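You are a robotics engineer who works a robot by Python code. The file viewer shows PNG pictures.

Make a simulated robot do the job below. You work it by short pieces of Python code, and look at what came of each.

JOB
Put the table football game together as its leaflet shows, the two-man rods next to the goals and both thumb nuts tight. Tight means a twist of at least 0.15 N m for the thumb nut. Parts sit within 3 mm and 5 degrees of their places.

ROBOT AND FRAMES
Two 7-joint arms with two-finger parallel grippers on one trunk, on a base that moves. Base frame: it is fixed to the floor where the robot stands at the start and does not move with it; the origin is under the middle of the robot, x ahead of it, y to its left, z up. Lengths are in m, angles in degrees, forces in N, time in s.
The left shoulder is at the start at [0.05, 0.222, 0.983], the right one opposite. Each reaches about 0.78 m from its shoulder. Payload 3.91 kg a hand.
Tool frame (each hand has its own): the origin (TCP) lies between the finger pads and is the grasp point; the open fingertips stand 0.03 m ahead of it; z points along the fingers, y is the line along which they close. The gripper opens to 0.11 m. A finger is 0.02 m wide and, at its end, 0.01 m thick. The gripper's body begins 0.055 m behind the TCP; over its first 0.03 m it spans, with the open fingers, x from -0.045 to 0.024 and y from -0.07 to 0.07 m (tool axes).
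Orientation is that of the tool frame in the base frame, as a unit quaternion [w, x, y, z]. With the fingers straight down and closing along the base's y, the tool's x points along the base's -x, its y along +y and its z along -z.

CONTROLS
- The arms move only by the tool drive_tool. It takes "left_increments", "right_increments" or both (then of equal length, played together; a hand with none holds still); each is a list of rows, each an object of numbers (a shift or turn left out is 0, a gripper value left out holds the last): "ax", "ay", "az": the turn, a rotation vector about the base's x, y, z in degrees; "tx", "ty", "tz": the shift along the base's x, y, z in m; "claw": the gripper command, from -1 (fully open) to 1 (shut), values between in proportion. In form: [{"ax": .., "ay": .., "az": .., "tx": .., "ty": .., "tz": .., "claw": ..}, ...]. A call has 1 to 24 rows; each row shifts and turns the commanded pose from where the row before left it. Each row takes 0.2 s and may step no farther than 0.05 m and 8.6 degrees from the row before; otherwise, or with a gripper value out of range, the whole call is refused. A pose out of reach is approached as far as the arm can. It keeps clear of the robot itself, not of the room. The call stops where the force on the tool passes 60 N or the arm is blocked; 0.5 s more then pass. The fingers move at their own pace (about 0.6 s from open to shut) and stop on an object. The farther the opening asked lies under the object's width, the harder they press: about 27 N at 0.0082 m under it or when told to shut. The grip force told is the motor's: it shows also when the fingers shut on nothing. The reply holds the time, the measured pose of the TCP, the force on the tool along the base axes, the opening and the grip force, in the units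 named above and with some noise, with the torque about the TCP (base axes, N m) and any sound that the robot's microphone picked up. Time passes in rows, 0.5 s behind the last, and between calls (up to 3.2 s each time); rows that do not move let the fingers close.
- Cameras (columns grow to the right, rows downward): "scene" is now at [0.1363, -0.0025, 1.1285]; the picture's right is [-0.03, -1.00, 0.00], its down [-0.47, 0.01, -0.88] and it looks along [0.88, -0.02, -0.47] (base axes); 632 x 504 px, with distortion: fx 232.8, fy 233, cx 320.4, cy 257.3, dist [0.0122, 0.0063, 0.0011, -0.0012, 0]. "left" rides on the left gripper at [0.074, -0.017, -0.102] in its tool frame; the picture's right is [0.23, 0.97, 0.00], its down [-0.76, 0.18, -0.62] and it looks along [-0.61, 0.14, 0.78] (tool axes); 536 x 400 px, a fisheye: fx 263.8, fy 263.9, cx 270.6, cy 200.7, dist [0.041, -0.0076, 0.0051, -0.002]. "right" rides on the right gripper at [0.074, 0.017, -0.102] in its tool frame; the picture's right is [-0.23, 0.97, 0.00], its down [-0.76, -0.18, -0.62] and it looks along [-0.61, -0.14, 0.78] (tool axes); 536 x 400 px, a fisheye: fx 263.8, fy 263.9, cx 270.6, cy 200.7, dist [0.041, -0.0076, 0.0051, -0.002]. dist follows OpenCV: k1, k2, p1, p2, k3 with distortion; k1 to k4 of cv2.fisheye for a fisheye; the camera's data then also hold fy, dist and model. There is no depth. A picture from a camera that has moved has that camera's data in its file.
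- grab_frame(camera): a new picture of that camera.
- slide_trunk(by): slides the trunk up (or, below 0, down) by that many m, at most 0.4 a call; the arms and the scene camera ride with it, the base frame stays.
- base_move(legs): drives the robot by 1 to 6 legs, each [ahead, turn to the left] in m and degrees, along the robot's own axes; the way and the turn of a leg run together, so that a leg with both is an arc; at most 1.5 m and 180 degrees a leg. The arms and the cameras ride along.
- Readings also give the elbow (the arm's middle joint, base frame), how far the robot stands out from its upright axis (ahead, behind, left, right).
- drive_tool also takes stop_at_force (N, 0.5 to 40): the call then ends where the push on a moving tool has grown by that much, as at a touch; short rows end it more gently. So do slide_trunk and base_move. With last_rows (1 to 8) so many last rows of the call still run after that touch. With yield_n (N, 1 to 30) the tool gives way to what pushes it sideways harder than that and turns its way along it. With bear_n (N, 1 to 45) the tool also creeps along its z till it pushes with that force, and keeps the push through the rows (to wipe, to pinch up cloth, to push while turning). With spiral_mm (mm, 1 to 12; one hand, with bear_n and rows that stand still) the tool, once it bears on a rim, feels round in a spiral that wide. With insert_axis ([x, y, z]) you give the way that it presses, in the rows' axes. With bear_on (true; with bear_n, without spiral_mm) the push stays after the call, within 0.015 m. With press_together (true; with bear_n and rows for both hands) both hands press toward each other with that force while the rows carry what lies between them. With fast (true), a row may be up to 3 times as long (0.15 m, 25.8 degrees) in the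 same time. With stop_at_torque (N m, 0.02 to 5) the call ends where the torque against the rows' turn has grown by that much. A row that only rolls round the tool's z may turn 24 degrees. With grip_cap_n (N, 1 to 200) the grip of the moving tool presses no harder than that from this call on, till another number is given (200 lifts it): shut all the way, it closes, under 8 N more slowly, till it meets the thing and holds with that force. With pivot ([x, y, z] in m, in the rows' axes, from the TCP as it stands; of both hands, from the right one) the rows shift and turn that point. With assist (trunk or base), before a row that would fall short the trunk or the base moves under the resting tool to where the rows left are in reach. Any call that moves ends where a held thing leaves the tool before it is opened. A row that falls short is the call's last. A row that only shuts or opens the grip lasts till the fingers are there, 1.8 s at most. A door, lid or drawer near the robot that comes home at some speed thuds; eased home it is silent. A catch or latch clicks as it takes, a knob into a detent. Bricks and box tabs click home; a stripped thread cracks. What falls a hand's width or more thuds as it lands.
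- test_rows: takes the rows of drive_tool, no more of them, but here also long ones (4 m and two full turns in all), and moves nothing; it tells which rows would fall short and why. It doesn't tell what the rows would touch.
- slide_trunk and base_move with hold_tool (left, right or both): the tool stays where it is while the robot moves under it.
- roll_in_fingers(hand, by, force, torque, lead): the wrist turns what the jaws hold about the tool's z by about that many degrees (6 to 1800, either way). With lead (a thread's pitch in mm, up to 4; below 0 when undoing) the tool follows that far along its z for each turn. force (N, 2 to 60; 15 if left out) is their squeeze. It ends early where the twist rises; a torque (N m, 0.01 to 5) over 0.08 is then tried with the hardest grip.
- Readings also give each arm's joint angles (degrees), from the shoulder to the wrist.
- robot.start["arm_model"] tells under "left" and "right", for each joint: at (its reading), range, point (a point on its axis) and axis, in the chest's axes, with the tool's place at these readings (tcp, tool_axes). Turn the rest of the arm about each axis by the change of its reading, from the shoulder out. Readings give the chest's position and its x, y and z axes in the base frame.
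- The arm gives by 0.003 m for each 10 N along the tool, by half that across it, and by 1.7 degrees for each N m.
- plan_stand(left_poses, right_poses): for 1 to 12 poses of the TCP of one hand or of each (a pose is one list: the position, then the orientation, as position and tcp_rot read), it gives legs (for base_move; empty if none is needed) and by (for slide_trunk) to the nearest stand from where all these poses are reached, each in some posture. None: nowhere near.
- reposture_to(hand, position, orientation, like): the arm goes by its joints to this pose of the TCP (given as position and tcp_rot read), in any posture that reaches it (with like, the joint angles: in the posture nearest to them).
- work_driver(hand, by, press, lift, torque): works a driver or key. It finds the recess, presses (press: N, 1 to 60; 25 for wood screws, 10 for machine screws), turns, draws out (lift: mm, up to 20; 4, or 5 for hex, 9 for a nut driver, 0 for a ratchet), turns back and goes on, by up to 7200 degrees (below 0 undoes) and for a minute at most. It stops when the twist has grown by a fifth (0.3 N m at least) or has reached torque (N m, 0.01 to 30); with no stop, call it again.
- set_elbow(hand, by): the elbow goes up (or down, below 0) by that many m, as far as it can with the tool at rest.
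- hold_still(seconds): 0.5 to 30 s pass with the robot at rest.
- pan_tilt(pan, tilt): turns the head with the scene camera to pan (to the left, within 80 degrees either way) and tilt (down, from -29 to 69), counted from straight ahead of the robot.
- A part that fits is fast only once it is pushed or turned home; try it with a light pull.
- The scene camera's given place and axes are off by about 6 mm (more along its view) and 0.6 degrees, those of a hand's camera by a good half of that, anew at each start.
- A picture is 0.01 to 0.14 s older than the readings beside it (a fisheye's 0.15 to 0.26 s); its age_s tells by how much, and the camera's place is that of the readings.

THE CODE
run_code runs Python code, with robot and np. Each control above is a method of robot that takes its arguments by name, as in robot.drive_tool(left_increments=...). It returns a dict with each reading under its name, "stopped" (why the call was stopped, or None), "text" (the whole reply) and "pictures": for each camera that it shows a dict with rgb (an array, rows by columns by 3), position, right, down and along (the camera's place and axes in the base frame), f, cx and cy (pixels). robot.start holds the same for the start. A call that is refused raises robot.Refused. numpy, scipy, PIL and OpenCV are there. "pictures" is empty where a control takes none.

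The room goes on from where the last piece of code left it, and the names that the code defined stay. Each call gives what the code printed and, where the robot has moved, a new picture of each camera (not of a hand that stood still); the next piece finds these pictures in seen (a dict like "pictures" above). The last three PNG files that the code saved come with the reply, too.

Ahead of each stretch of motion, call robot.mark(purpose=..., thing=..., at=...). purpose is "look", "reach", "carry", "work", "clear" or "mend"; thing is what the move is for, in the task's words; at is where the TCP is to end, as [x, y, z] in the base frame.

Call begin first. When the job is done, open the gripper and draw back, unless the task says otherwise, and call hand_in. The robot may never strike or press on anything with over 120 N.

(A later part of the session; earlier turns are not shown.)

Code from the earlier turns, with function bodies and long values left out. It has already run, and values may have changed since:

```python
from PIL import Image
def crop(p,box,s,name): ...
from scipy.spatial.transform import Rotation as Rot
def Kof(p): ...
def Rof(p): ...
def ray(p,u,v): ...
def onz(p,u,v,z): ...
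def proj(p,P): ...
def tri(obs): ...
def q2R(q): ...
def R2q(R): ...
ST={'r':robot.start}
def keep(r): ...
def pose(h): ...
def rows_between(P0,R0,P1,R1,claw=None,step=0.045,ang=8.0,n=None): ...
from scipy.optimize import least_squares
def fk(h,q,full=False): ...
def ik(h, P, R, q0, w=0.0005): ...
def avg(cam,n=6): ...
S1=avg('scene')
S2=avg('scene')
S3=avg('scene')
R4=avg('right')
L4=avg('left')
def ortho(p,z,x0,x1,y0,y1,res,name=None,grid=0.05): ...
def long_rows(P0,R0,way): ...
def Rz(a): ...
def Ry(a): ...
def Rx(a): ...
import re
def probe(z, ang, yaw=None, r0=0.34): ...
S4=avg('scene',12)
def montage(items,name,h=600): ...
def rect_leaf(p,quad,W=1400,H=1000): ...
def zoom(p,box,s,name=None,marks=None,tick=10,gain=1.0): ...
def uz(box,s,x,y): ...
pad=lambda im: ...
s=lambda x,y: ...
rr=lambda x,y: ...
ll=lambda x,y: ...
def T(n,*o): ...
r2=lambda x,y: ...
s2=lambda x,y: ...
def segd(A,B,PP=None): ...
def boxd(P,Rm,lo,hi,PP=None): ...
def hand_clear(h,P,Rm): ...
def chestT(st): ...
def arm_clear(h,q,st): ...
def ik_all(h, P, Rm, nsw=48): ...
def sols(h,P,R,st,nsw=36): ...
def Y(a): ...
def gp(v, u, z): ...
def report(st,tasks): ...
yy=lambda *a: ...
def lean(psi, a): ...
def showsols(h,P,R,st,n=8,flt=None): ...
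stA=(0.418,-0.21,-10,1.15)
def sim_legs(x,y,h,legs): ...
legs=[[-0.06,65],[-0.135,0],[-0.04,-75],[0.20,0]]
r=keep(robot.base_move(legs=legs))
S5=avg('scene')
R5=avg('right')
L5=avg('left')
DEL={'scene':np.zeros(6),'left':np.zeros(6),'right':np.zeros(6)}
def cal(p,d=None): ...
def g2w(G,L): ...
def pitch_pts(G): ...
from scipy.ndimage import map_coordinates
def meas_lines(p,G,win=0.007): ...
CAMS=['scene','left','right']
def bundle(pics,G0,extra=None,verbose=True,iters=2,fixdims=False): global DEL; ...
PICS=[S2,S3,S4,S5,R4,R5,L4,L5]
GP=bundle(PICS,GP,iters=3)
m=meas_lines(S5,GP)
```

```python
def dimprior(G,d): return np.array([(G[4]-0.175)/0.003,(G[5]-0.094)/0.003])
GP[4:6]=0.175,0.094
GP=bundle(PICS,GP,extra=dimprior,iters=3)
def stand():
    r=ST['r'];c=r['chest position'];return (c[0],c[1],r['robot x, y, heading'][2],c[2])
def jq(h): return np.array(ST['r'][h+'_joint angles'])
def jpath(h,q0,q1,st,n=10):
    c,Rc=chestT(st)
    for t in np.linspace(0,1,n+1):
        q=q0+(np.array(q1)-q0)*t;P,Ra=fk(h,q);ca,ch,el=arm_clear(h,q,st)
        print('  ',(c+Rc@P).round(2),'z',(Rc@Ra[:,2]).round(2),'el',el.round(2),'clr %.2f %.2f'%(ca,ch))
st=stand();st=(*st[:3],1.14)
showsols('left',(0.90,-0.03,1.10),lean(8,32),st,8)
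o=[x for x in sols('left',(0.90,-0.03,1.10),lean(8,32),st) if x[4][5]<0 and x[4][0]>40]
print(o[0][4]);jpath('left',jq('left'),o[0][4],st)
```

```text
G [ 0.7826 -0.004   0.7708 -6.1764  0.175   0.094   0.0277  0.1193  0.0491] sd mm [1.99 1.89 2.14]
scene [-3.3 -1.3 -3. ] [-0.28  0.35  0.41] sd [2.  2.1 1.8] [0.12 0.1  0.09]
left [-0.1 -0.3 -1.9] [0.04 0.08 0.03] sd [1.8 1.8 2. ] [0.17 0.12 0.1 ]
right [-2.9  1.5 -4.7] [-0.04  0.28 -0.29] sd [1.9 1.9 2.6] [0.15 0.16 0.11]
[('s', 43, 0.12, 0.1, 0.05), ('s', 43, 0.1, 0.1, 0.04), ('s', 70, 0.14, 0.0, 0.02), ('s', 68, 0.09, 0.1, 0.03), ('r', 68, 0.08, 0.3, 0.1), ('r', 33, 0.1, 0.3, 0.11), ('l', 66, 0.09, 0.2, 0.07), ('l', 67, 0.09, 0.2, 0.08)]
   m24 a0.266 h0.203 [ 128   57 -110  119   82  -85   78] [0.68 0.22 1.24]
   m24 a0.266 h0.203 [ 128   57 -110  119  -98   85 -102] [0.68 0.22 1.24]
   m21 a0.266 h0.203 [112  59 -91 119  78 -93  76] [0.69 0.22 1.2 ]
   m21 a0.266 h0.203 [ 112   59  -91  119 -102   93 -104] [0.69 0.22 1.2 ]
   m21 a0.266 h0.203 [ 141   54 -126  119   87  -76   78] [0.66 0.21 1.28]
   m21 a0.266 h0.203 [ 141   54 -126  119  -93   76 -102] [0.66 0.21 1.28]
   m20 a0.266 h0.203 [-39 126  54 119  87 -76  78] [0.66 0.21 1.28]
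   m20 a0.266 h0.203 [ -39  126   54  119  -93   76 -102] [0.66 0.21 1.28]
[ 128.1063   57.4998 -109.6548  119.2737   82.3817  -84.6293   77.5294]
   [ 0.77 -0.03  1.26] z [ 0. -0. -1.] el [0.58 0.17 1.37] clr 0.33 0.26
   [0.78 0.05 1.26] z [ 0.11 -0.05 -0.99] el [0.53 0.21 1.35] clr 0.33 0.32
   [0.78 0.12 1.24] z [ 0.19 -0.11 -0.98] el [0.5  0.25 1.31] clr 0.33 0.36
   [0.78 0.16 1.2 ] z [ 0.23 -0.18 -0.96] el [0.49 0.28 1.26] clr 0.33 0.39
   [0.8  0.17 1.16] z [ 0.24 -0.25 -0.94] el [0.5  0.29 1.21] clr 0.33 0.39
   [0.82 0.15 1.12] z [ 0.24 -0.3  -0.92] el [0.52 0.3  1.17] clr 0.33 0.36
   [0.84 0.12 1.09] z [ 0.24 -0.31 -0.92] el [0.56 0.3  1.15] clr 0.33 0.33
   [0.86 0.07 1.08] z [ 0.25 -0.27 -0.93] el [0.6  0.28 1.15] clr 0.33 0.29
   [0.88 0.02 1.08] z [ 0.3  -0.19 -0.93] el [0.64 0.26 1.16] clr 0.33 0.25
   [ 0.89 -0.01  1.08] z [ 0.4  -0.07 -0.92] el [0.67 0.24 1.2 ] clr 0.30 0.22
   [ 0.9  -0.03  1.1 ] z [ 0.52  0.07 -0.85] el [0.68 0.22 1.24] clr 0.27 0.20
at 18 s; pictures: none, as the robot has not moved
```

```python
tP=np.array([1.01,-0.15,0.98]);tR=lean(8,32)
o=[x for x in sols('left',tP,tR,st) if x[4][5]<0 and x[4][0]>40]
print(o[0][4]);jpath('left',jq('left'),o[0][4],st,6)
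robot.mark(purpose='reach',thing='goal (far one)',at=[1.105,-0.188,0.818])
r=keep(robot.slide_trunk(by=-0.08))
r=keep(robot.reposture_to(hand='left',position=tP.tolist(),orientation=R2q(tR),like=[float(x) for x in o[0][4]]));print(r['text'])
def snap(c,n=5):
    p=avg(c,n);p['cam']=c
    if c!='scene':
        rs=[robot.grab_frame(camera=c)]
    return p
L6=snap('left');S6=snap('scene')
zoom(L6,(130,80,400,280),5,'a.png')
```

```text
[ 101.7724   29.8088 -106.6248   88.7142   68.3575  -73.0066   82.1784]
   [ 0.77 -0.03  1.26] z [ 0. -0. -1.] el [0.58 0.17 1.37] clr 0.33 0.26
   [0.81 0.12 1.24] z [ 0.18 -0.17 -0.97] el [0.53 0.25 1.31] clr 0.33 0.37
   [0.84 0.19 1.14] z [ 0.23 -0.31 -0.92] el [0.53 0.29 1.21] clr 0.33 0.42
   [0.89 0.16 1.03] z [ 0.19 -0.39 -0.9 ] el [0.58 0.29 1.13] clr 0.33 0.39
   [0.94 0.05 0.96] z [ 0.14 -0.35 -0.93] el [0.66 0.25 1.09] clr 0.33 0.29
   [ 0.98 -0.07  0.95] z [ 0.23 -0.16 -0.96] el [0.74 0.17 1.12] clr 0.25 0.17
   [ 1.01 -0.15  0.98] z [ 0.52  0.07 -0.85] el [0.78 0.09 1.19] clr 0.16 0.10
t: 25.4
left_position: [1.0099, -0.1498, 0.9802]
left_tcp_rot: [0.272, -0.068, 0.96, 0.019]
left_contact_force: [0.6, 0.6, 0.0]
left_moment: [0.02, -0.01, 0.02]
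left_gripper_width: 0.1102
left_gripper_force: 0.0
left_joint angles: [98.1, 30.2, -101.7, 88.0, 65.9, -75.7, 80.6]
left_elbow: [0.777, 0.0877, 1.1741]
right_position: [0.6471, -0.6437, 1.1584]
right_tcp_rot: [0.0, 0.085, 0.996, 0.0]
right_contact_force: [0.4, -0.4, 0.0]
right_moment: [0.01, 0.01, 0.0]
right_gripper_width: 0.11
right_gripper_force: 0.1
right_joint angles: [167.3, 77.0, -134.1, 109.0, -65.1, 115.4, -148.6]
right_elbow: [0.4013, -0.7207, 1.2181]
trunk travel left (down, up): [-0.384, 0.098]
robot x, y, heading: [0.4099, -0.2055, -9.9]
stands out: [0.626, 0.293, 0.422, 0.575]
chest position: [0.4083, -0.2058, 1.1425]
chest axes: [[0.9853, -0.1706, 0.0], [0.1706, 0.9853, 0.0], [0.0, 0.0, 1.0]]
head pan, tilt: [-12.0, 55.0]
at 25 s; pictures: scene, right, left, a.png
```

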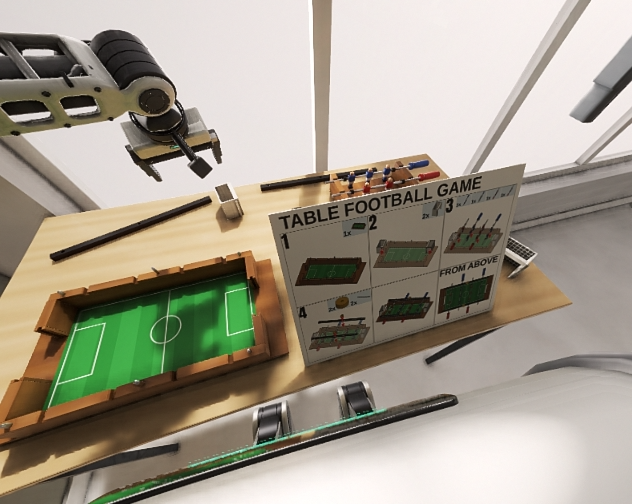

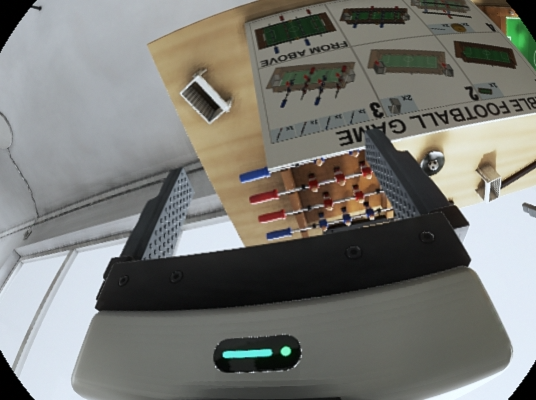

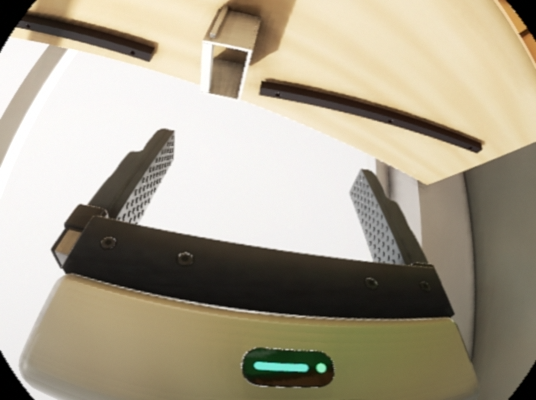

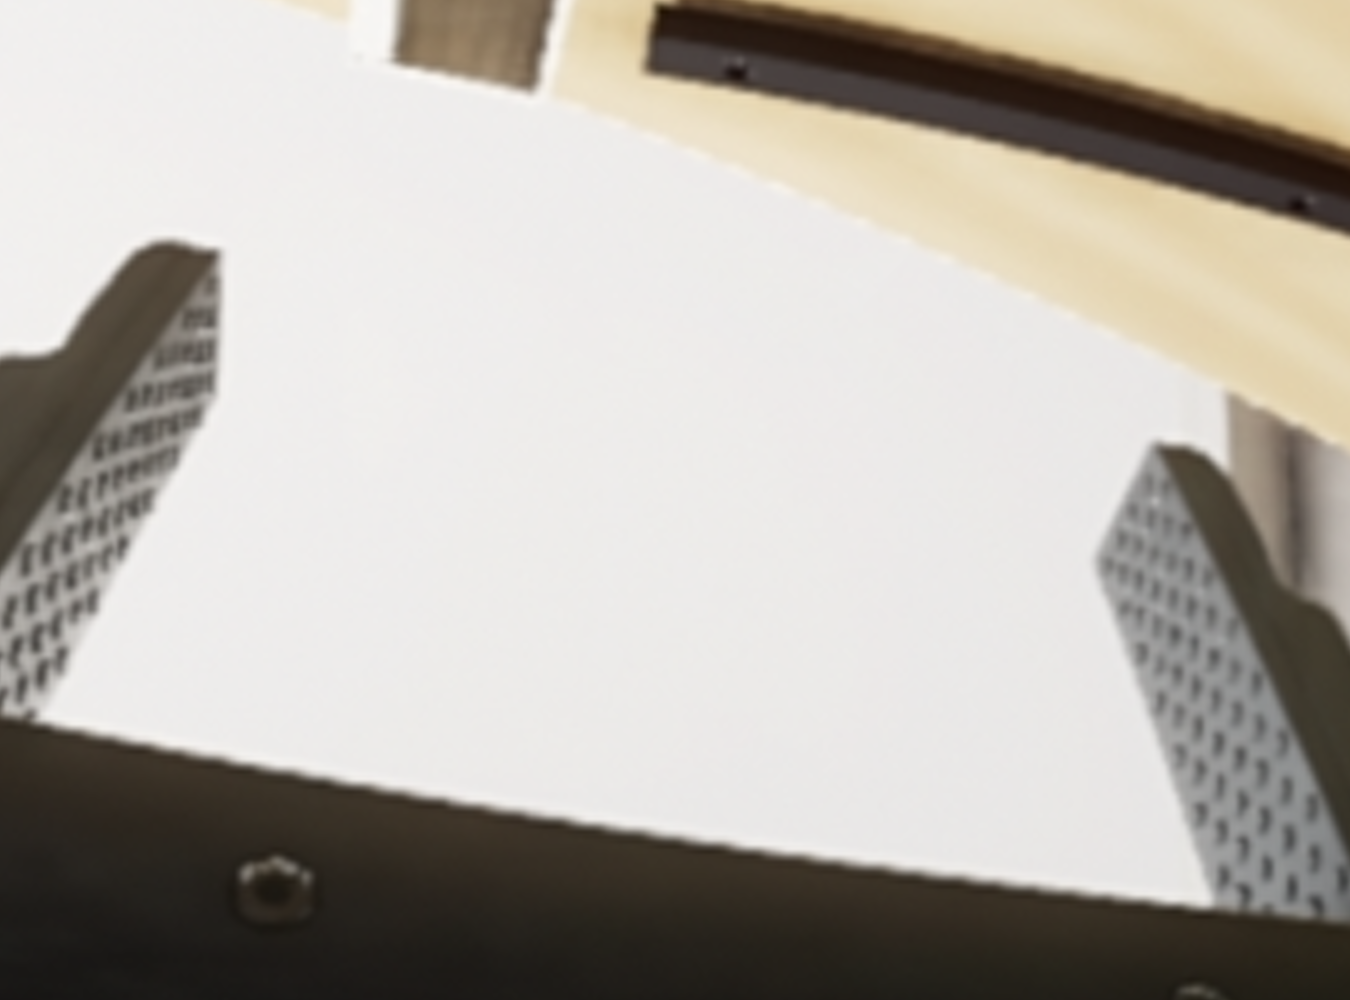

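```python
zoom(L6,(185,0,285,105),10,'a.png')
R6=snap('right')
Image.fromarray(np.hstack([zoom(L5,(190,140,235,195),12),zoom(S6,(205,175,255,230),12)])).save('b.png')
Image.fromarray(np.hstack([zoom(R5,(185,55,245,120),11),zoom(R6,(175,62,235,127),11)])).save('c.png')
```

```text
at 25 s; pictures: a.png, b.png, c.png
```

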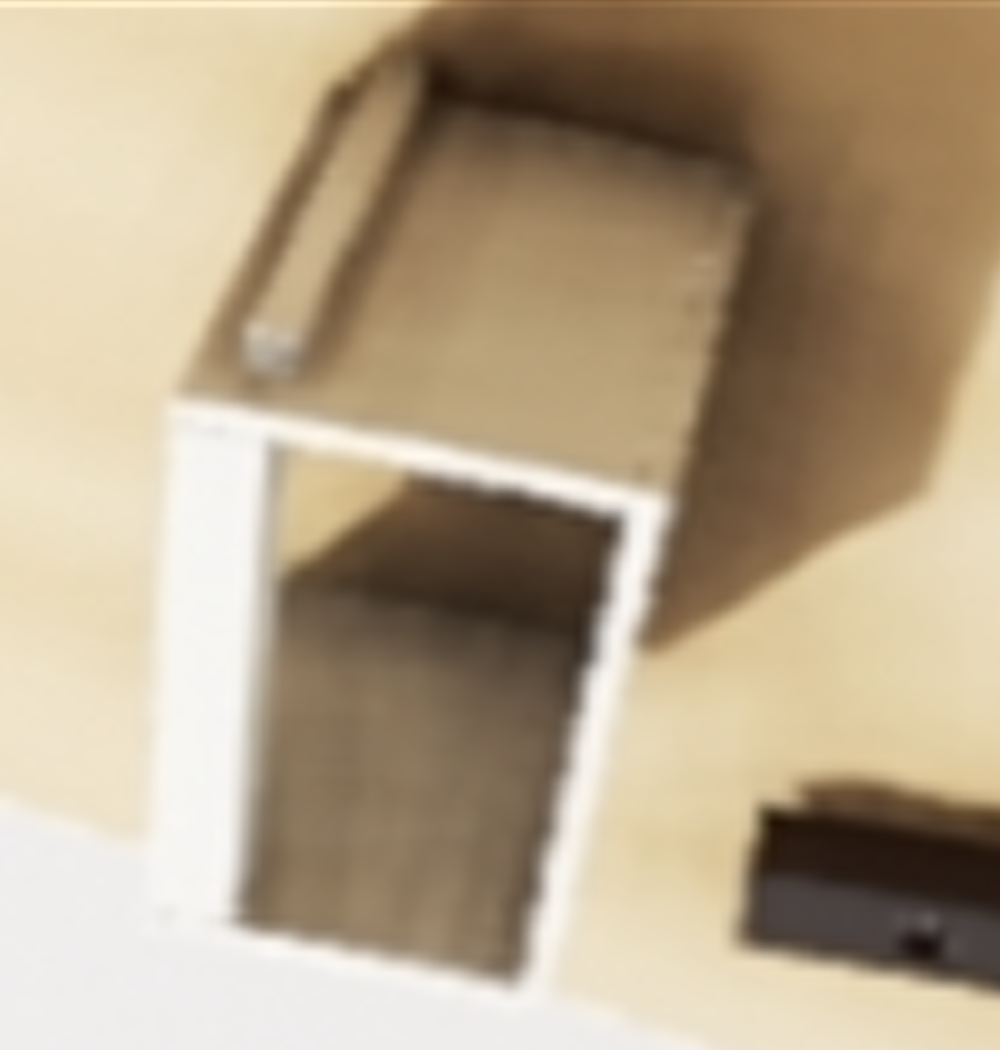

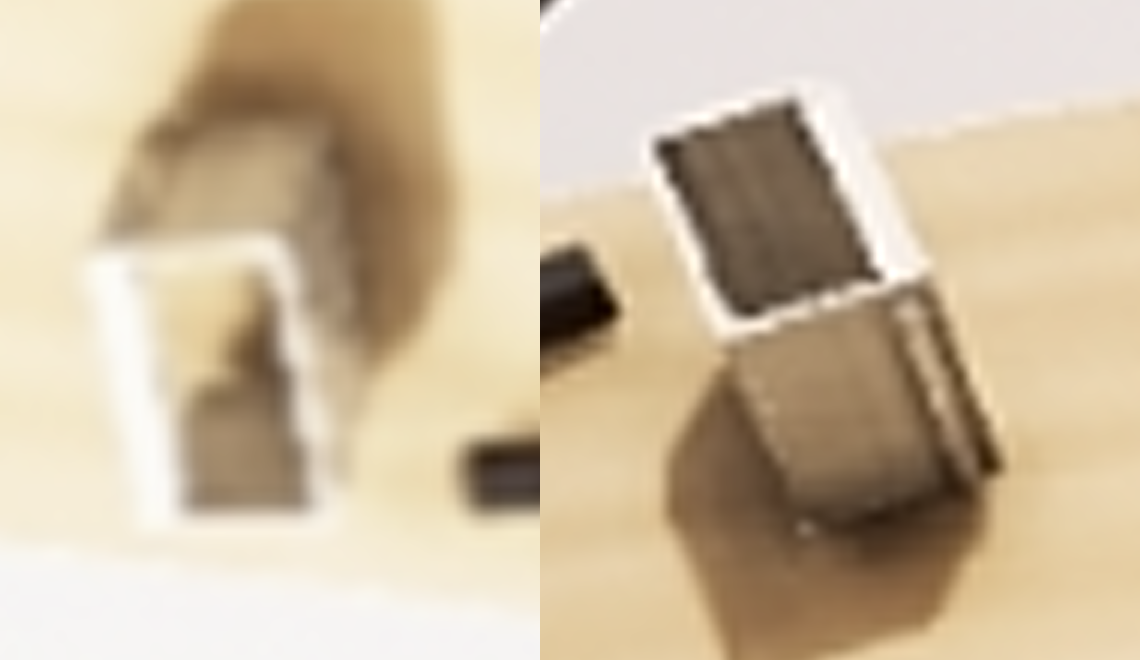

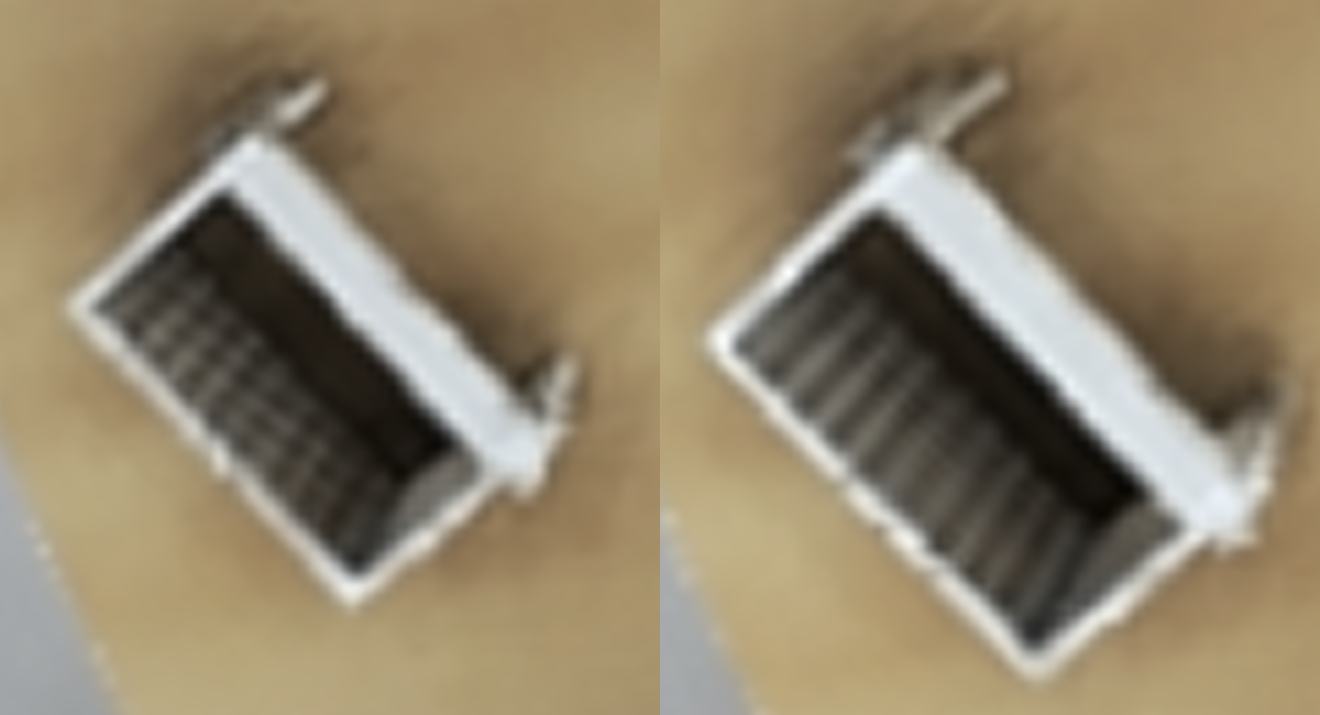

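```python
PICS+= [S6,R6]
GP=bundle(PICS,GP,extra=dimprior,iters=1,verbose=False)
def ob(p,box,s_,off,lst): return [(p,uz(box,s_,x-off,y),c) for c,(x,y) in lst]
# corner code: (front+1/back-1, local y sign, top1/bottom0)
O1=ob(L6,(185,0),10,0,[((1,-1,1),(170,399)),((-1,-1,1),(668,497)),((1,1,1),(150,930)),((-1,1,1),(547,1005)),((-1,-1,0),(765,172)),((1,-1,0),(340,80))])+\
   ob(L5,(190,140),12,0,[((1,-1,1),(85,252)),((-1,-1,1),(284,231)),((1,1,1),(137,530)),((-1,1,1),(338,526)),((-1,-1,0),(330,115))])+\
   ob(S6,(205,175),12,540,[((1,-1,1),(930,275)),((-1,-1,1),(725,340)),((-1,1,1),(640,135)),((1,1,1),(835,75)),((-1,-1,0),(803,528)),((1,-1,0),(1003,470))])
O2=ob(R5,(185,55),11,0,[((-1,1,1),(68,305)),((-1,-1,1),(352,610)),((1,1,1),(258,130)),((1,-1,1),(540,445)),((1,1,0),(326,80)),((1,-1,0),(572,357))])+\
   ob(R6,(175,62),11,660,[((-1,1,1),(703,342)),((-1,-1,1),(1036,684)),((1,1,1),(922,140)),((1,-1,1),(1250,500)),((1,1,0),(1003,72)),((1,-1,0),(1290,375))])
def gcorner(pose_,dims,c): return np.array([pose_[0],pose_[1],dims[3]])+Rz(pose_[2]).apply([c[0]*dims[0]/2,c[1]*dims[1]/2,c[2]*dims[2]])
def fg(x):
    return np.concatenate([proj(cal(p),gcorner(ps,x[6:],c))[0]-uv for O,ps in((O1,x[:3]),(O2,x[3:6])) for p,uv,c in O])
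s_=least_squares(fg,[1.105,-.188,-82,.647,-.767,102,.044,.078,.062,.756],loss='soft_l1',f_scale=.5);GO=s_.x
print(GO,s_.fun.round(1))
G1p,G2p,GD=GO[:3],GO[3:6],GO[6:]
def on_plane(p,uv,P0,n):
    d=ray(p,*uv);o=np.array(p['position']);return o+d*((P0-o)@n)/(d@n)
O=np.array([G1p[0],G1p[1],GD[3]]);Rg=Rz(G1p[2])
for n,uv,yl in [('tongue top base',(243,365),-GD[1]/2),('tb2',(294,377),-GD[1]/2),('to1',(246,322),-GD[1]/2-.005),('to2',(300,333),-GD[1]/2-.005),('bo1',(378,52),-GD[1]/2-.005),('bo2',(420,62),-GD[1]/2-.005)]:
    print(n,Rg.inv().apply(on_plane(cal(L6),uz((185,0),10,*uv),O+Rg.apply([0,yl,0]),Rg.apply([0,1,0]))-O))
for uv in [(275,440),(622,517),(237,920),(519,990)]: print(Rg.inv().apply(onz(cal(L6),*uz((185,0),10,*uv),GD[3]+GD[2])-O))
```

```text
[  1.1031  -0.1899 -84.503    0.6509  -0.7727 105.1612   0.0485   0.0776   0.0629   0.7565] [ 0.5 -0.7  0.1 -0.1 -0.  -1.6  0.1 -0.8 -0.3 -0.3 -0.5 -0.4  0.1  1.2  0.3  2.   0.8  0.7 -0.   0.4  0.2  1.  -0.2 -1.2 -1.  -0.9 -0.9 -0.5 -0.2 -0.5  0.3
  0.  -0.1 -0.7 -0.2 -0.6 -0.4 -1.3 -0.3 -0.5 -0.2 -0.7 -0.4 -0.9  0.3 -0.3  0.5  0.6 -0.   0.1 -0.3  0.8  0.   0.6  0.4  0.2  0.9  1.9]
tongue top base [ 0.0192 -0.0388  0.0567]
tb2 [ 0.014  -0.0388  0.057 ]
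to1 [ 0.0194 -0.0438  0.0563]
to2 [ 0.014  -0.0438  0.0564]
bo1 [ 0.0196 -0.0438  0.0013]
bo2 [ 0.0148 -0.0438  0.0017]
[ 0.0141 -0.0352  0.0629]
[-0.0204 -0.0349  0.0629]
[0.0136 0.0368 0.0629]
[-0.0207  0.0386  0.0629]
at 25 s; pictures: none, as the robot has not moved
```

```python
def snap(c,n=5):
    rs=[robot.grab_frame(camera=c) for i in range(n)];ps=[x['pictures'][c] for x in rs]
    p=dict(ps[-1]); p['rgb']=np.clip(np.mean([q['rgb'].astype(float) for q in ps],0)+.5,0,255).astype(np.uint8)
    for k in('position','right','down','along'): p[k]=np.mean([q[k] for q in ps],0)
    p['cam']=c
    if c!='scene':
        sg=1 if c=='right' else -1
        if c+'_position' in rs[0]:
            p['P']=np.mean([x[c+'_position'] for x in rs],0);p['R']=Rot.concatenate([q2R(x[c+'_tcp_rot']) for x in rs]).mean()
    return p
def claw(w): return float(np.clip(1-2*w/0.11,-1,1))
def path_rows(P0,R0,way,step=0.04,ang=7.5):
    rows=[]
    for w in way:
        P1,R1=np.array(w[0],float),w[1];o=w[2] if len(w)>2 else {}
        rows+=rows_between(P0,R0,P1,R1,claw=o.get('claw'),step=o.get('step',step),ang=o.get('ang',ang),n=o.get('n'));P0,R0=P1,R1
    return rows
def brief(r,h):
    P,R=np.array(r[h+'_position']),q2R(r[h+'_tcp_rot'])
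    st=stand();ca,ch,el=arm_clear(h,np.array(r[h+'_joint angles']),st)
    print(h,'P',P,'F',r[h+'_contact_force'],'M',r[h+'_moment'],'w',r[h+'_gripper_width'],'gf',r[h+'_gripper_force'],'\n  q',r[h+'_joint angles'],'el',r[h+'_elbow'],'clr %.3f %.3f'%(ca,ch),'stopped:',r['stopped'],'t',r['t'],'chest z',st[3])
    for l in r['text'].split('\n'):
        if not re.match(r'(t|left_\w+( angles)?|right_\w+( angles)?|trunk travel left.*|robot x, y, heading|stands out|chest \w+|head pan, tilt):',l) and 'joints allow' not in l: print('  >>',l)
def go(h,way,test=True,extra_rows=(),**kw):
    rows=path_rows(*pose(h),way)+list(extra_rows)
    assert len(rows)<=24,len(rows)
    if test:
        t=robot.test_rows(**{h+'_increments':rows})['text']
        if 'every row' not in t: print('NOT RUN',t);return None
    r=keep(robot.drive_tool(**{h+'_increments':rows},**kw));brief(r,h)
    P,R=pose(h);print('  err mm',((P-np.array(way[-1][0]))*1e3).round(1),'deg',(R*way[-1][1].inv()).as_rotvec(degrees=True).round(2))
    return r
print(robot.grab_frame(camera='left').keys())
gP=np.array([G1p[0],G1p[1],0.8155])+Rz(G1p[2]).apply([0,-0.006,0]);gR=lean(G1p[2]+90,32)
robot.mark(purpose='reach',thing='goal (far one)',at=gP.tolist())
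r=go('left',[(gP+[-0.03,-0.003,0.06],gR,dict(claw=claw(0.075))),(gP,gR,dict(step=0.02))])
L7=snap('left');zoom(L7,(130,40,400,290),4.5,'a.png')
```

```text
dict_keys(['stopped', 'text', 'taken', 'pictures'])
left P [ 1.0981 -0.1906  0.8136] F [-0.9, 0.7, -0.4] M [0.01, 0.02, -0.01] w 0.075 gf 0.1 
  q [76.7, 6.5, -103.5, 38.5, 62.9, -51.5, 63.2] el [0.7858, -0.0307, 1.0721] clr 0.137 0.191 stopped: None t 27.5 chest z 1.1437
  err mm [ 1.  -0.1 -1.9] deg [ 0.06 -0.33 -0.24]
at 27 s; pictures: scene, left, a.png
```

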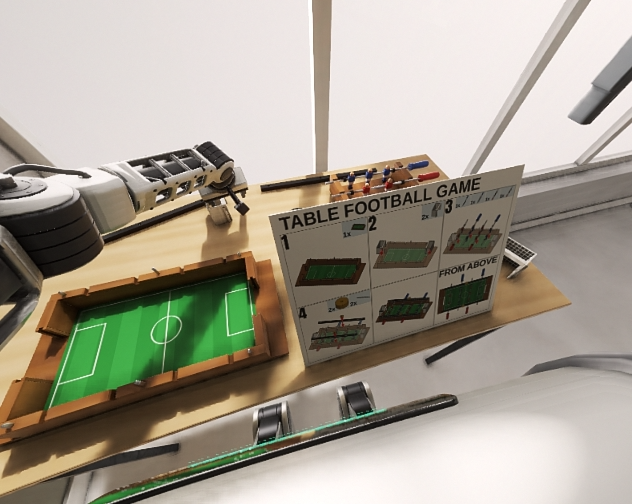

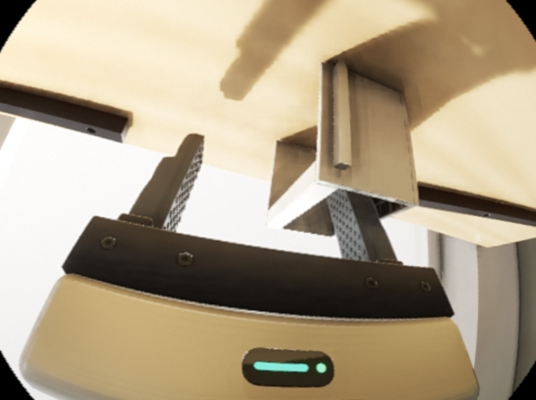

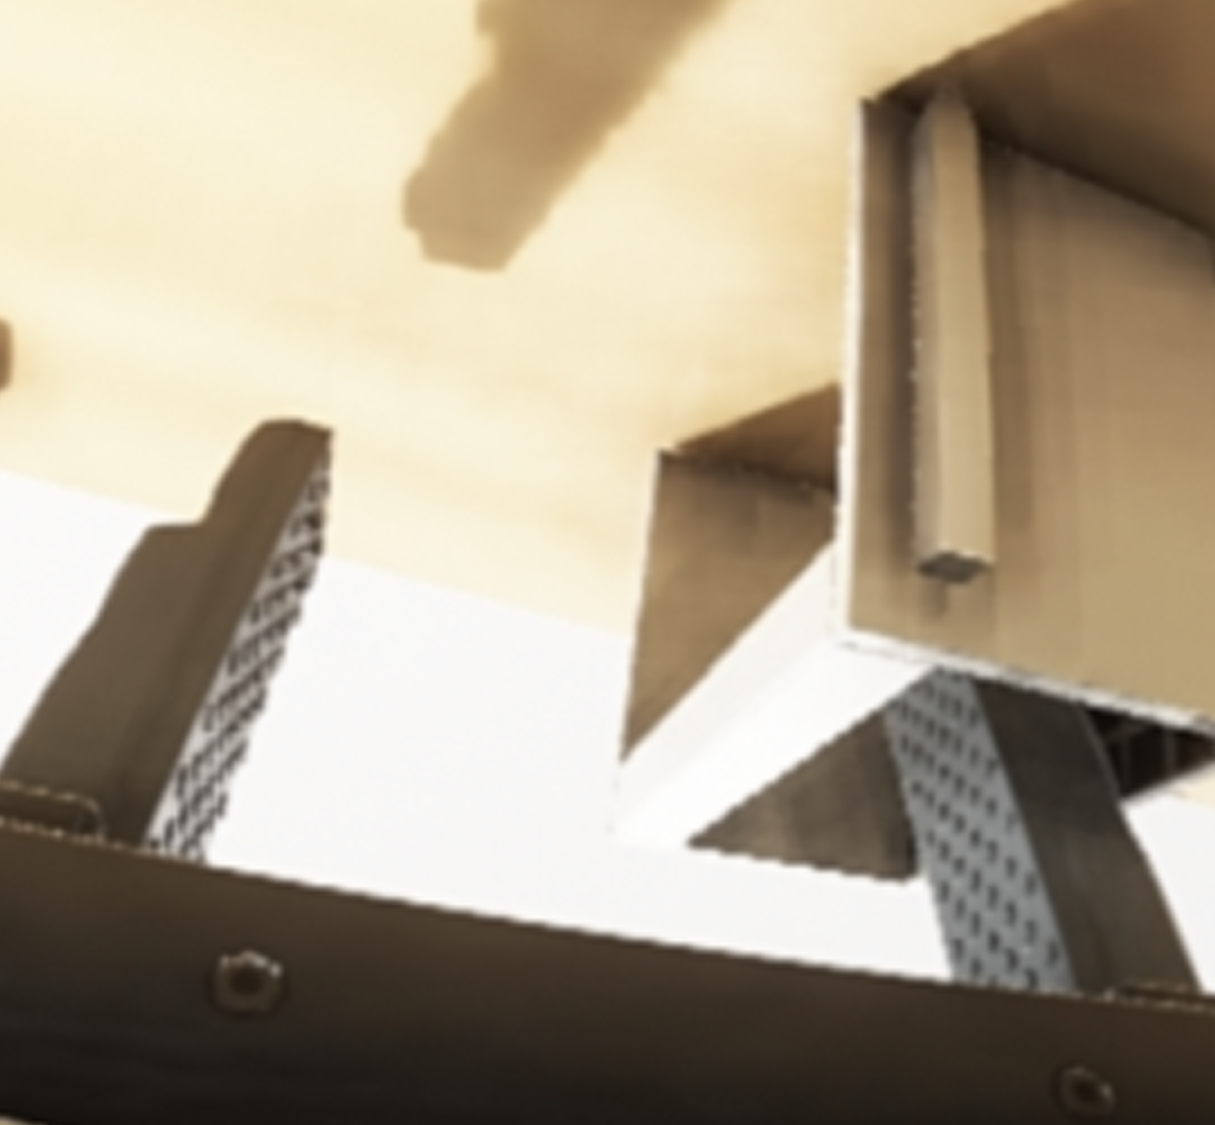

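```python
S7=snap('scene')
Image.fromarray(np.hstack([zoom(S6,(185,165,265,240),9),zoom(S7,(185,165,265,240),9)])).save('b.png')
def goal_edges(ps,dims=None):
    dims=GD if dims is None else dims
    return np.array([gcorner(ps,dims,(a,b,c)) for a in(1,-1) for b in(1,-1) for c in(0,1)])
zoom(L7,(230,30,450,260),4.5,'a.png',marks=proj(cal(L7),goal_edges(G1p)))
print(L7['position'],L7['along'])
print(r['text'])
```

```text
[ 0.9816 -0.2177  0.8598] [ 0.9135  0.2261 -0.3383]
t: 27.5
left_position: [1.0981, -0.1906, 0.8136]
left_tcp_rot: [0.278, -0.044, 0.959, 0.013]
left_contact_force: [-0.9, 0.7, -0.4]
left_moment: [0.01, 0.02, -0.01]
left_gripper_width: 0.075
left_gripper_force: 0.1
left_joint angles: [76.7, 6.5, -103.5, 38.5, 62.9, -51.5, 63.2]
left_elbow: [0.7858, -0.0307, 1.0721]
right_position: [0.6472, -0.6438, 1.1586]
right_tcp_rot: [0.0, 0.085, 0.996, 0.0]
right_contact_force: [-0.3, -1.2, 0.5]
right_moment: [0.02, 0.03, 0.0]
right_gripper_width: 0.11
right_gripper_force: 0.0
right_joint angles: [167.2, 77.2, -134.2, 109.3, -65.3, 115.3, -148.5]
right_elbow: [0.4027, -0.7181, 1.2189]
left joints allow a turn about the tool's z of: [230.0, -110.0]
trunk travel left (down, up): [-0.384, 0.098]
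robot x, y, heading: [0.4099, -0.2055, -9.9]
stands out: [0.711, 0.293, 0.306, 0.575]
chest position: [0.4092, -0.2051, 1.1437]
chest axes: [[0.9853, -0.1706, -0.0001], [0.1706, 0.9853, 0.0], [0.0001, 0.0, 1.0]]
head pan, tilt: [-12.0, 55.0]
at 27 s; pictures: b.png, a.png
```

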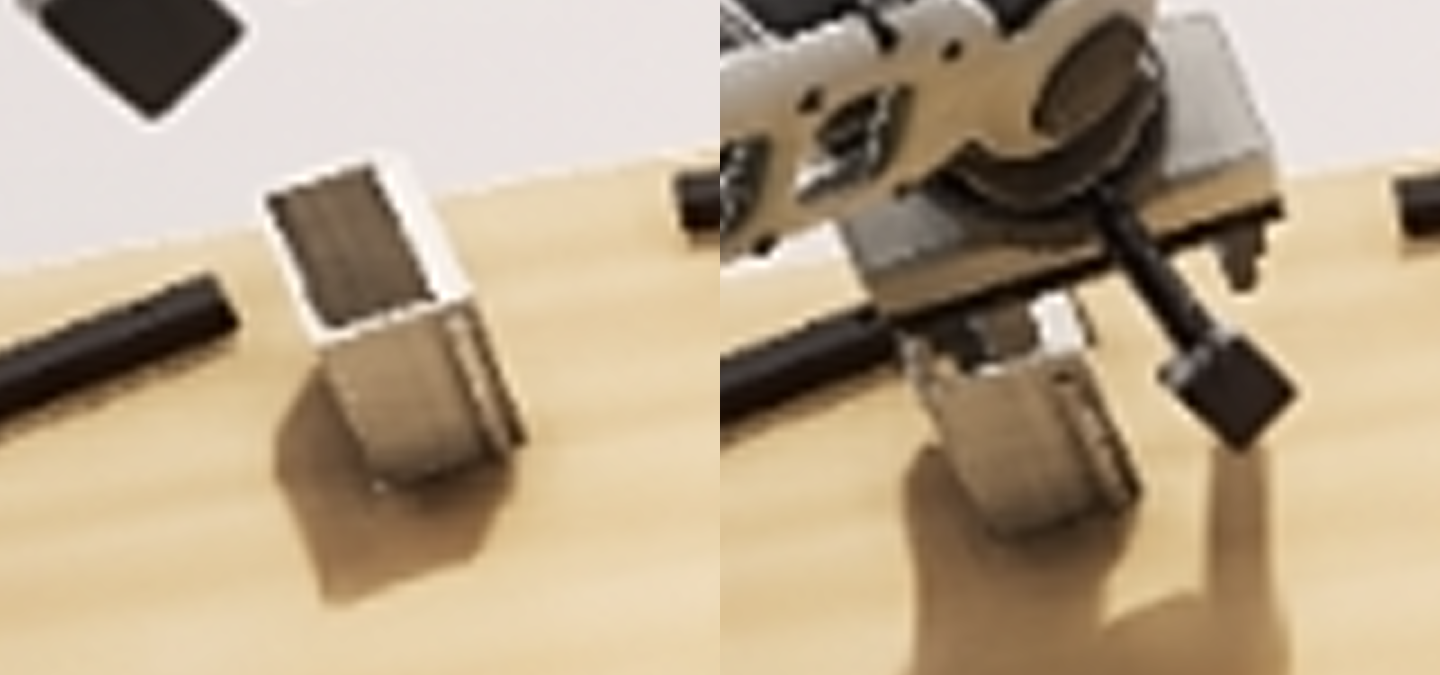

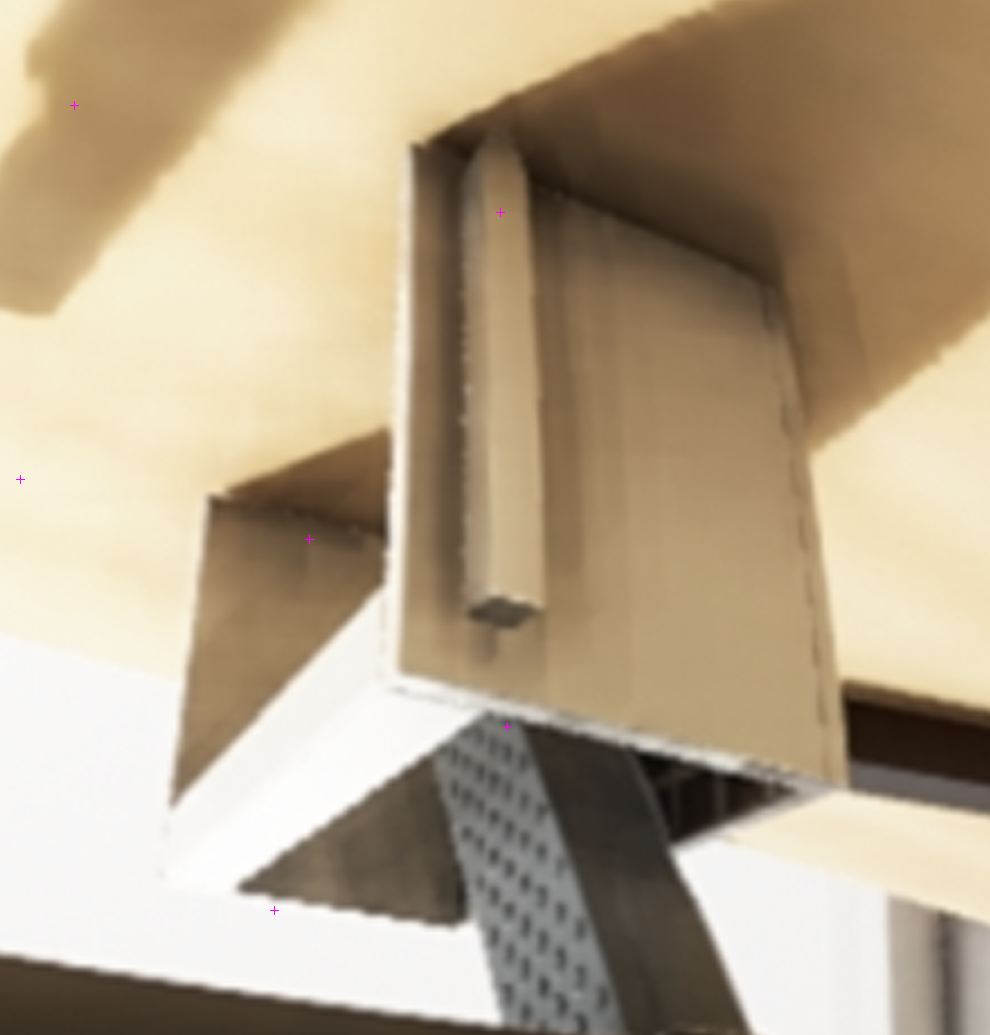

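```python
O7=ob(L7,(230,30),4.5,0,[((1,-1,1),(400,672)),((-1,-1,1),(848,790)),((1,-1,0),(414,146)),((-1,-1,0),(778,288)),((1,.92,0),(209,496)),((.56,.92,1),(238,889))])
def fg2(x): return np.r_[np.concatenate([proj(cal(p),gcorner(x[:3],x[3:],c))[0]-uv for p,uv,c in O7]),(x[3:]-GD)/0.002]
s_=least_squares(fg2,np.r_[G1p+[0,.03,0],GD]);print(s_.x,s_.fun.round(1))
G1n=s_.x[:3]
P,R=pose('left');print('tcp in goal frame',Rz(G1n[2]).inv().apply(P-[G1n[0],G1n[1],GD[3]]))
# finger tip check of the hand camera
def toolpts(h,pts):
    P,R=pose(h);return P+R.apply(pts)
tips=[(a,b*0.0375,0.03) for a in(-.01,.01) for b in(-1,1)]
zoom(L7,(130,40,450,290),4,'a.png',marks=np.r_[proj(cal(L7),toolpts('left',tips)),proj(cal(L7),goal_edges(G1n,s_.x[3:]))])
```

```text
[  1.0958  -0.1577 -88.6466   0.0481   0.0791   0.0625   0.7573] [-0.3 -0.2 -0.2 -0.4  0.2 -0.6  0.   1.   1.  -0.6 -0.4  0.8 -0.2  0.8 -0.2  0.4]
tcp in goal frame [0.033  0.0015 0.0571]
at 27 s; pictures: a.png
```

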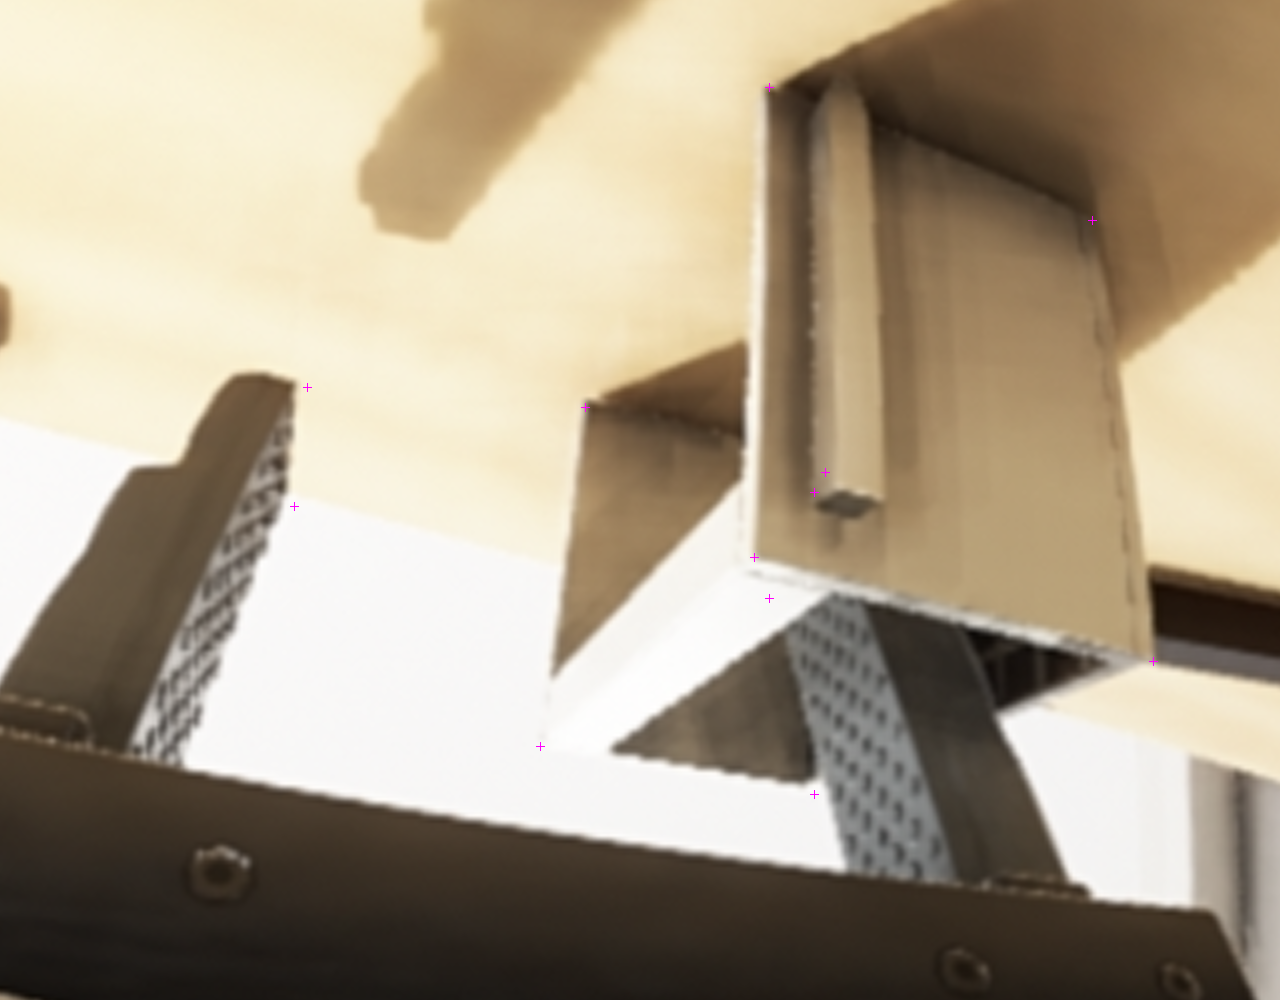

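```python
GD=np.array([0.048,0.0785,0.0625,0.757])
P,R=pose('left')
gP=np.array([G1n[0],G1n[1],0.8145])+Rz(G1n[2]).apply([0.0195,-0.005,0]);gR=lean(G1n[2]+90,32)
Rm_=Rot.from_rotvec((gR*R.inv()).as_rotvec()/2)*R
robot.mark(purpose='mend',thing='goal (found shifted; grip its crossbar)',at=gP.tolist())
r=go('left',[(P,R,dict(claw=claw(0.055),n=2)),((P+gP)/2,Rm_,dict(claw=claw(0.04),n=2)),(gP,gR,dict(claw=claw(0.026),n=2))],extra_rows=[{},dict(claw=1.0),{}])
L8=snap('left');zoom(L8,(130,30,450,280),4,'a.png')
```

```text
left P [ 1.0911 -0.1772  0.8149] F [-0.4, 0.6, -0.5] M [-0.05, 0.01, -0.03] w 0.0093 gf 26.2 
  q [77.5, 12.0, -103.6, 46.4, 62.3, -50.9, 62.0] el [0.787, -0.0023, 1.0722] clr 0.155 0.191 stopped: None t 30.0 chest z 1.1438
  >> left_mean force: [-0.11, -0.1, 0.1]
  >> right_mean force: [-0.12, -0.05, -0.09]
  err mm [-0.2  0.1  0.4] deg [0.06 0.2  0.09]
at 30 s; pictures: scene, left, a.png
```

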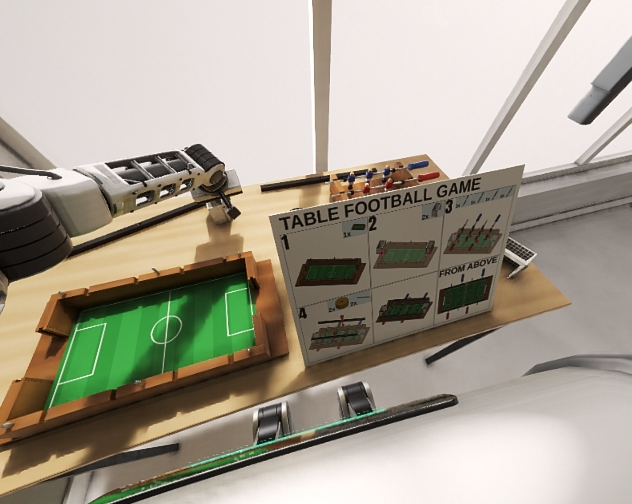

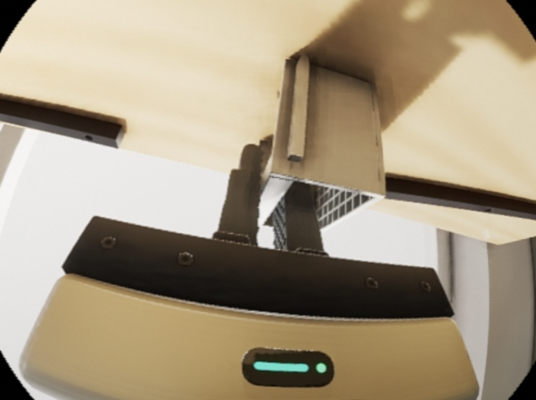

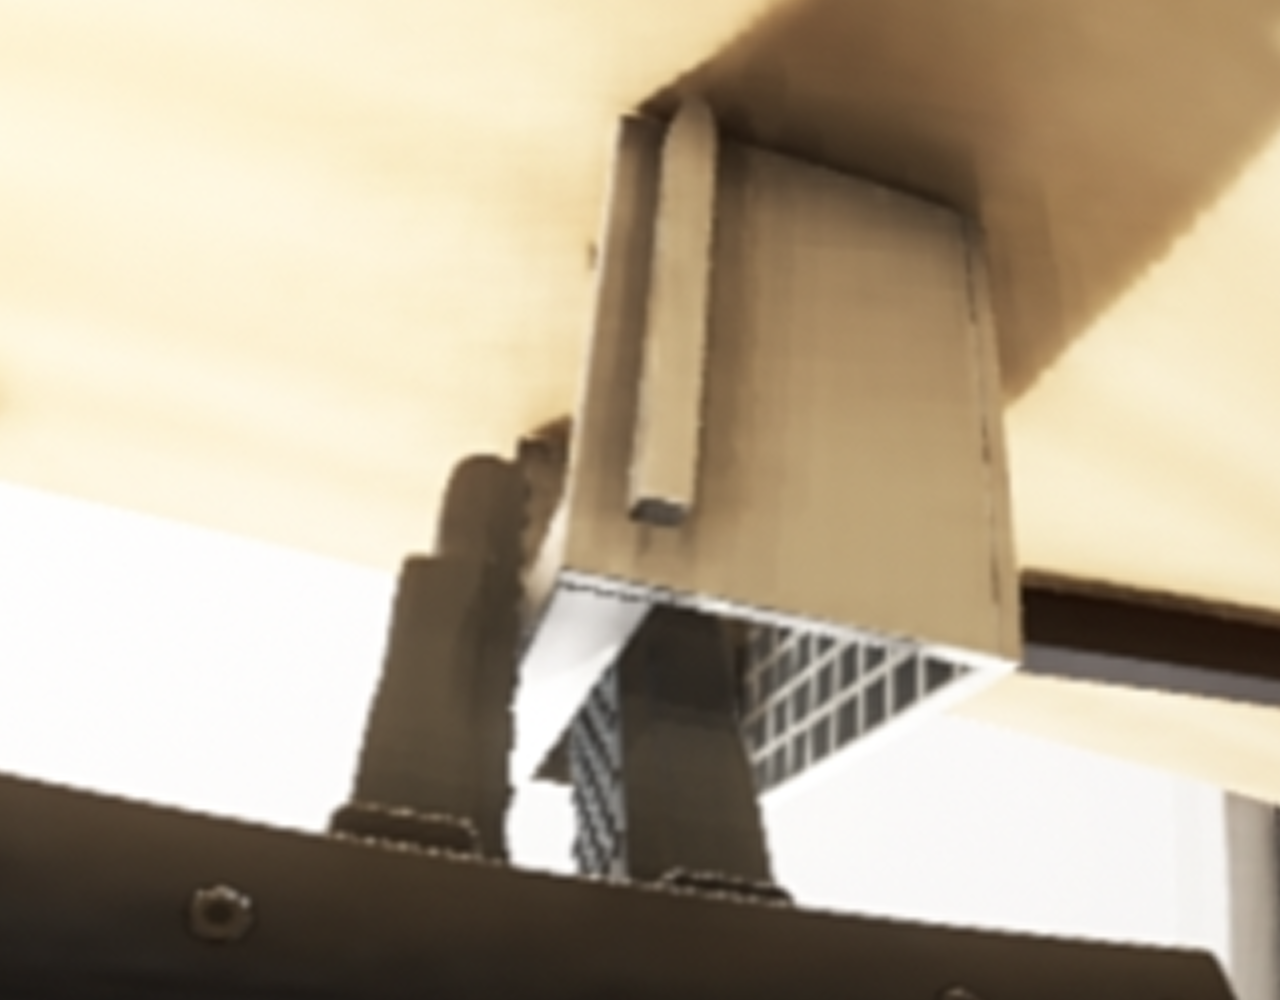

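```python
P8,R8=pose('left')
def gw(v,u,z): return np.r_[g2w(GP,[v,u,0])[0,:2],z]
psiG=GP[3]-180
robot.mark(purpose='carry',thing='goal (to the right end of the game)',at=gw(0.005,-0.186,0.829).tolist())
way=[(P8+[-0.005,0,0.04],R8,dict(n=2))]
N=12
for i in range(1,N+1):
    t=i/N; way.append((np.array([1.086,-0.177,0.855])*(1-t)+np.array([0.95,-0.06,0.945])*t+[0,0,0.025*np.sin(np.pi*t)],lean(1.35+(-95-1.35)*t,32),dict(n=1)))
r=go('left',way)
```

```text
left P [ 0.9502 -0.0602  0.9463] F [0.4, -0.2, -1.0] M [0.0, 0.03, -0.01] w 0.0093 gf 26.7 
  q [84.1, 54.8, -88.2, 82.7, 115.6, -70.2, -63.4] el [0.7164, 0.2003, 1.1245] clr 0.314 0.226 stopped: None t 33.2 chest z 1.1455
  err mm [ 0.2 -0.2  1.3] deg [-0.38  0.06 -0.15]
at 33 s; pictures: scene, left
```

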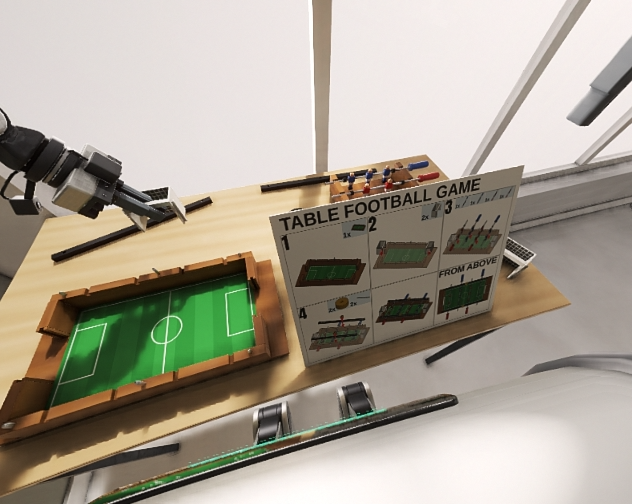

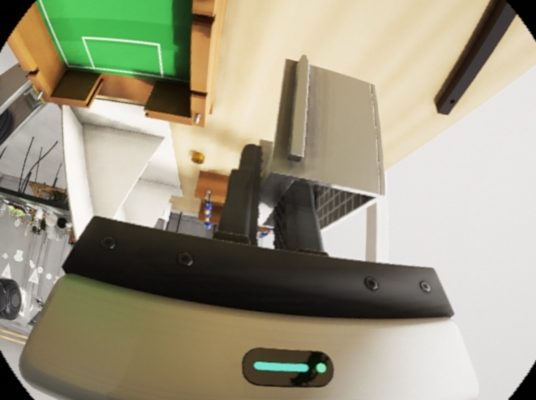

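```python
L9=snap('left')
P,R=pose('left');E=gw(0.005,-0.11,0.915);way=[]
N=12
for i in range(1,N+1):
    t=i/N; way.append((P*(1-t)+E*t+[0,0.01*np.sin(np.pi*t),0.008*np.sin(np.pi*t)],lean(-95+(psiG+95)*t,32),dict(n=1)))
r=go('left',way)
L10=snap('left');S10=snap('scene');zoom(L10,(0,0,536,280),2.7,'a.png')
```

```text
left P [ 0.7747 -0.1134  0.9142] F [0.6, 0.3, -0.3] M [0.0, 0.02, 0.01] w 0.0093 gf 27.0 
  q [83.0, 40.1, -93.2, 100.3, 111.7, -97.4, -115.4] el [0.7622, 0.1402, 1.1106] clr 0.127 0.073 stopped: None t 36.1 chest z 1.1421
  err mm [-0.8  0.4 -0.8] deg [ 0.03 -0.25  0.1 ]
at 36 s; pictures: scene, left, a.png
```

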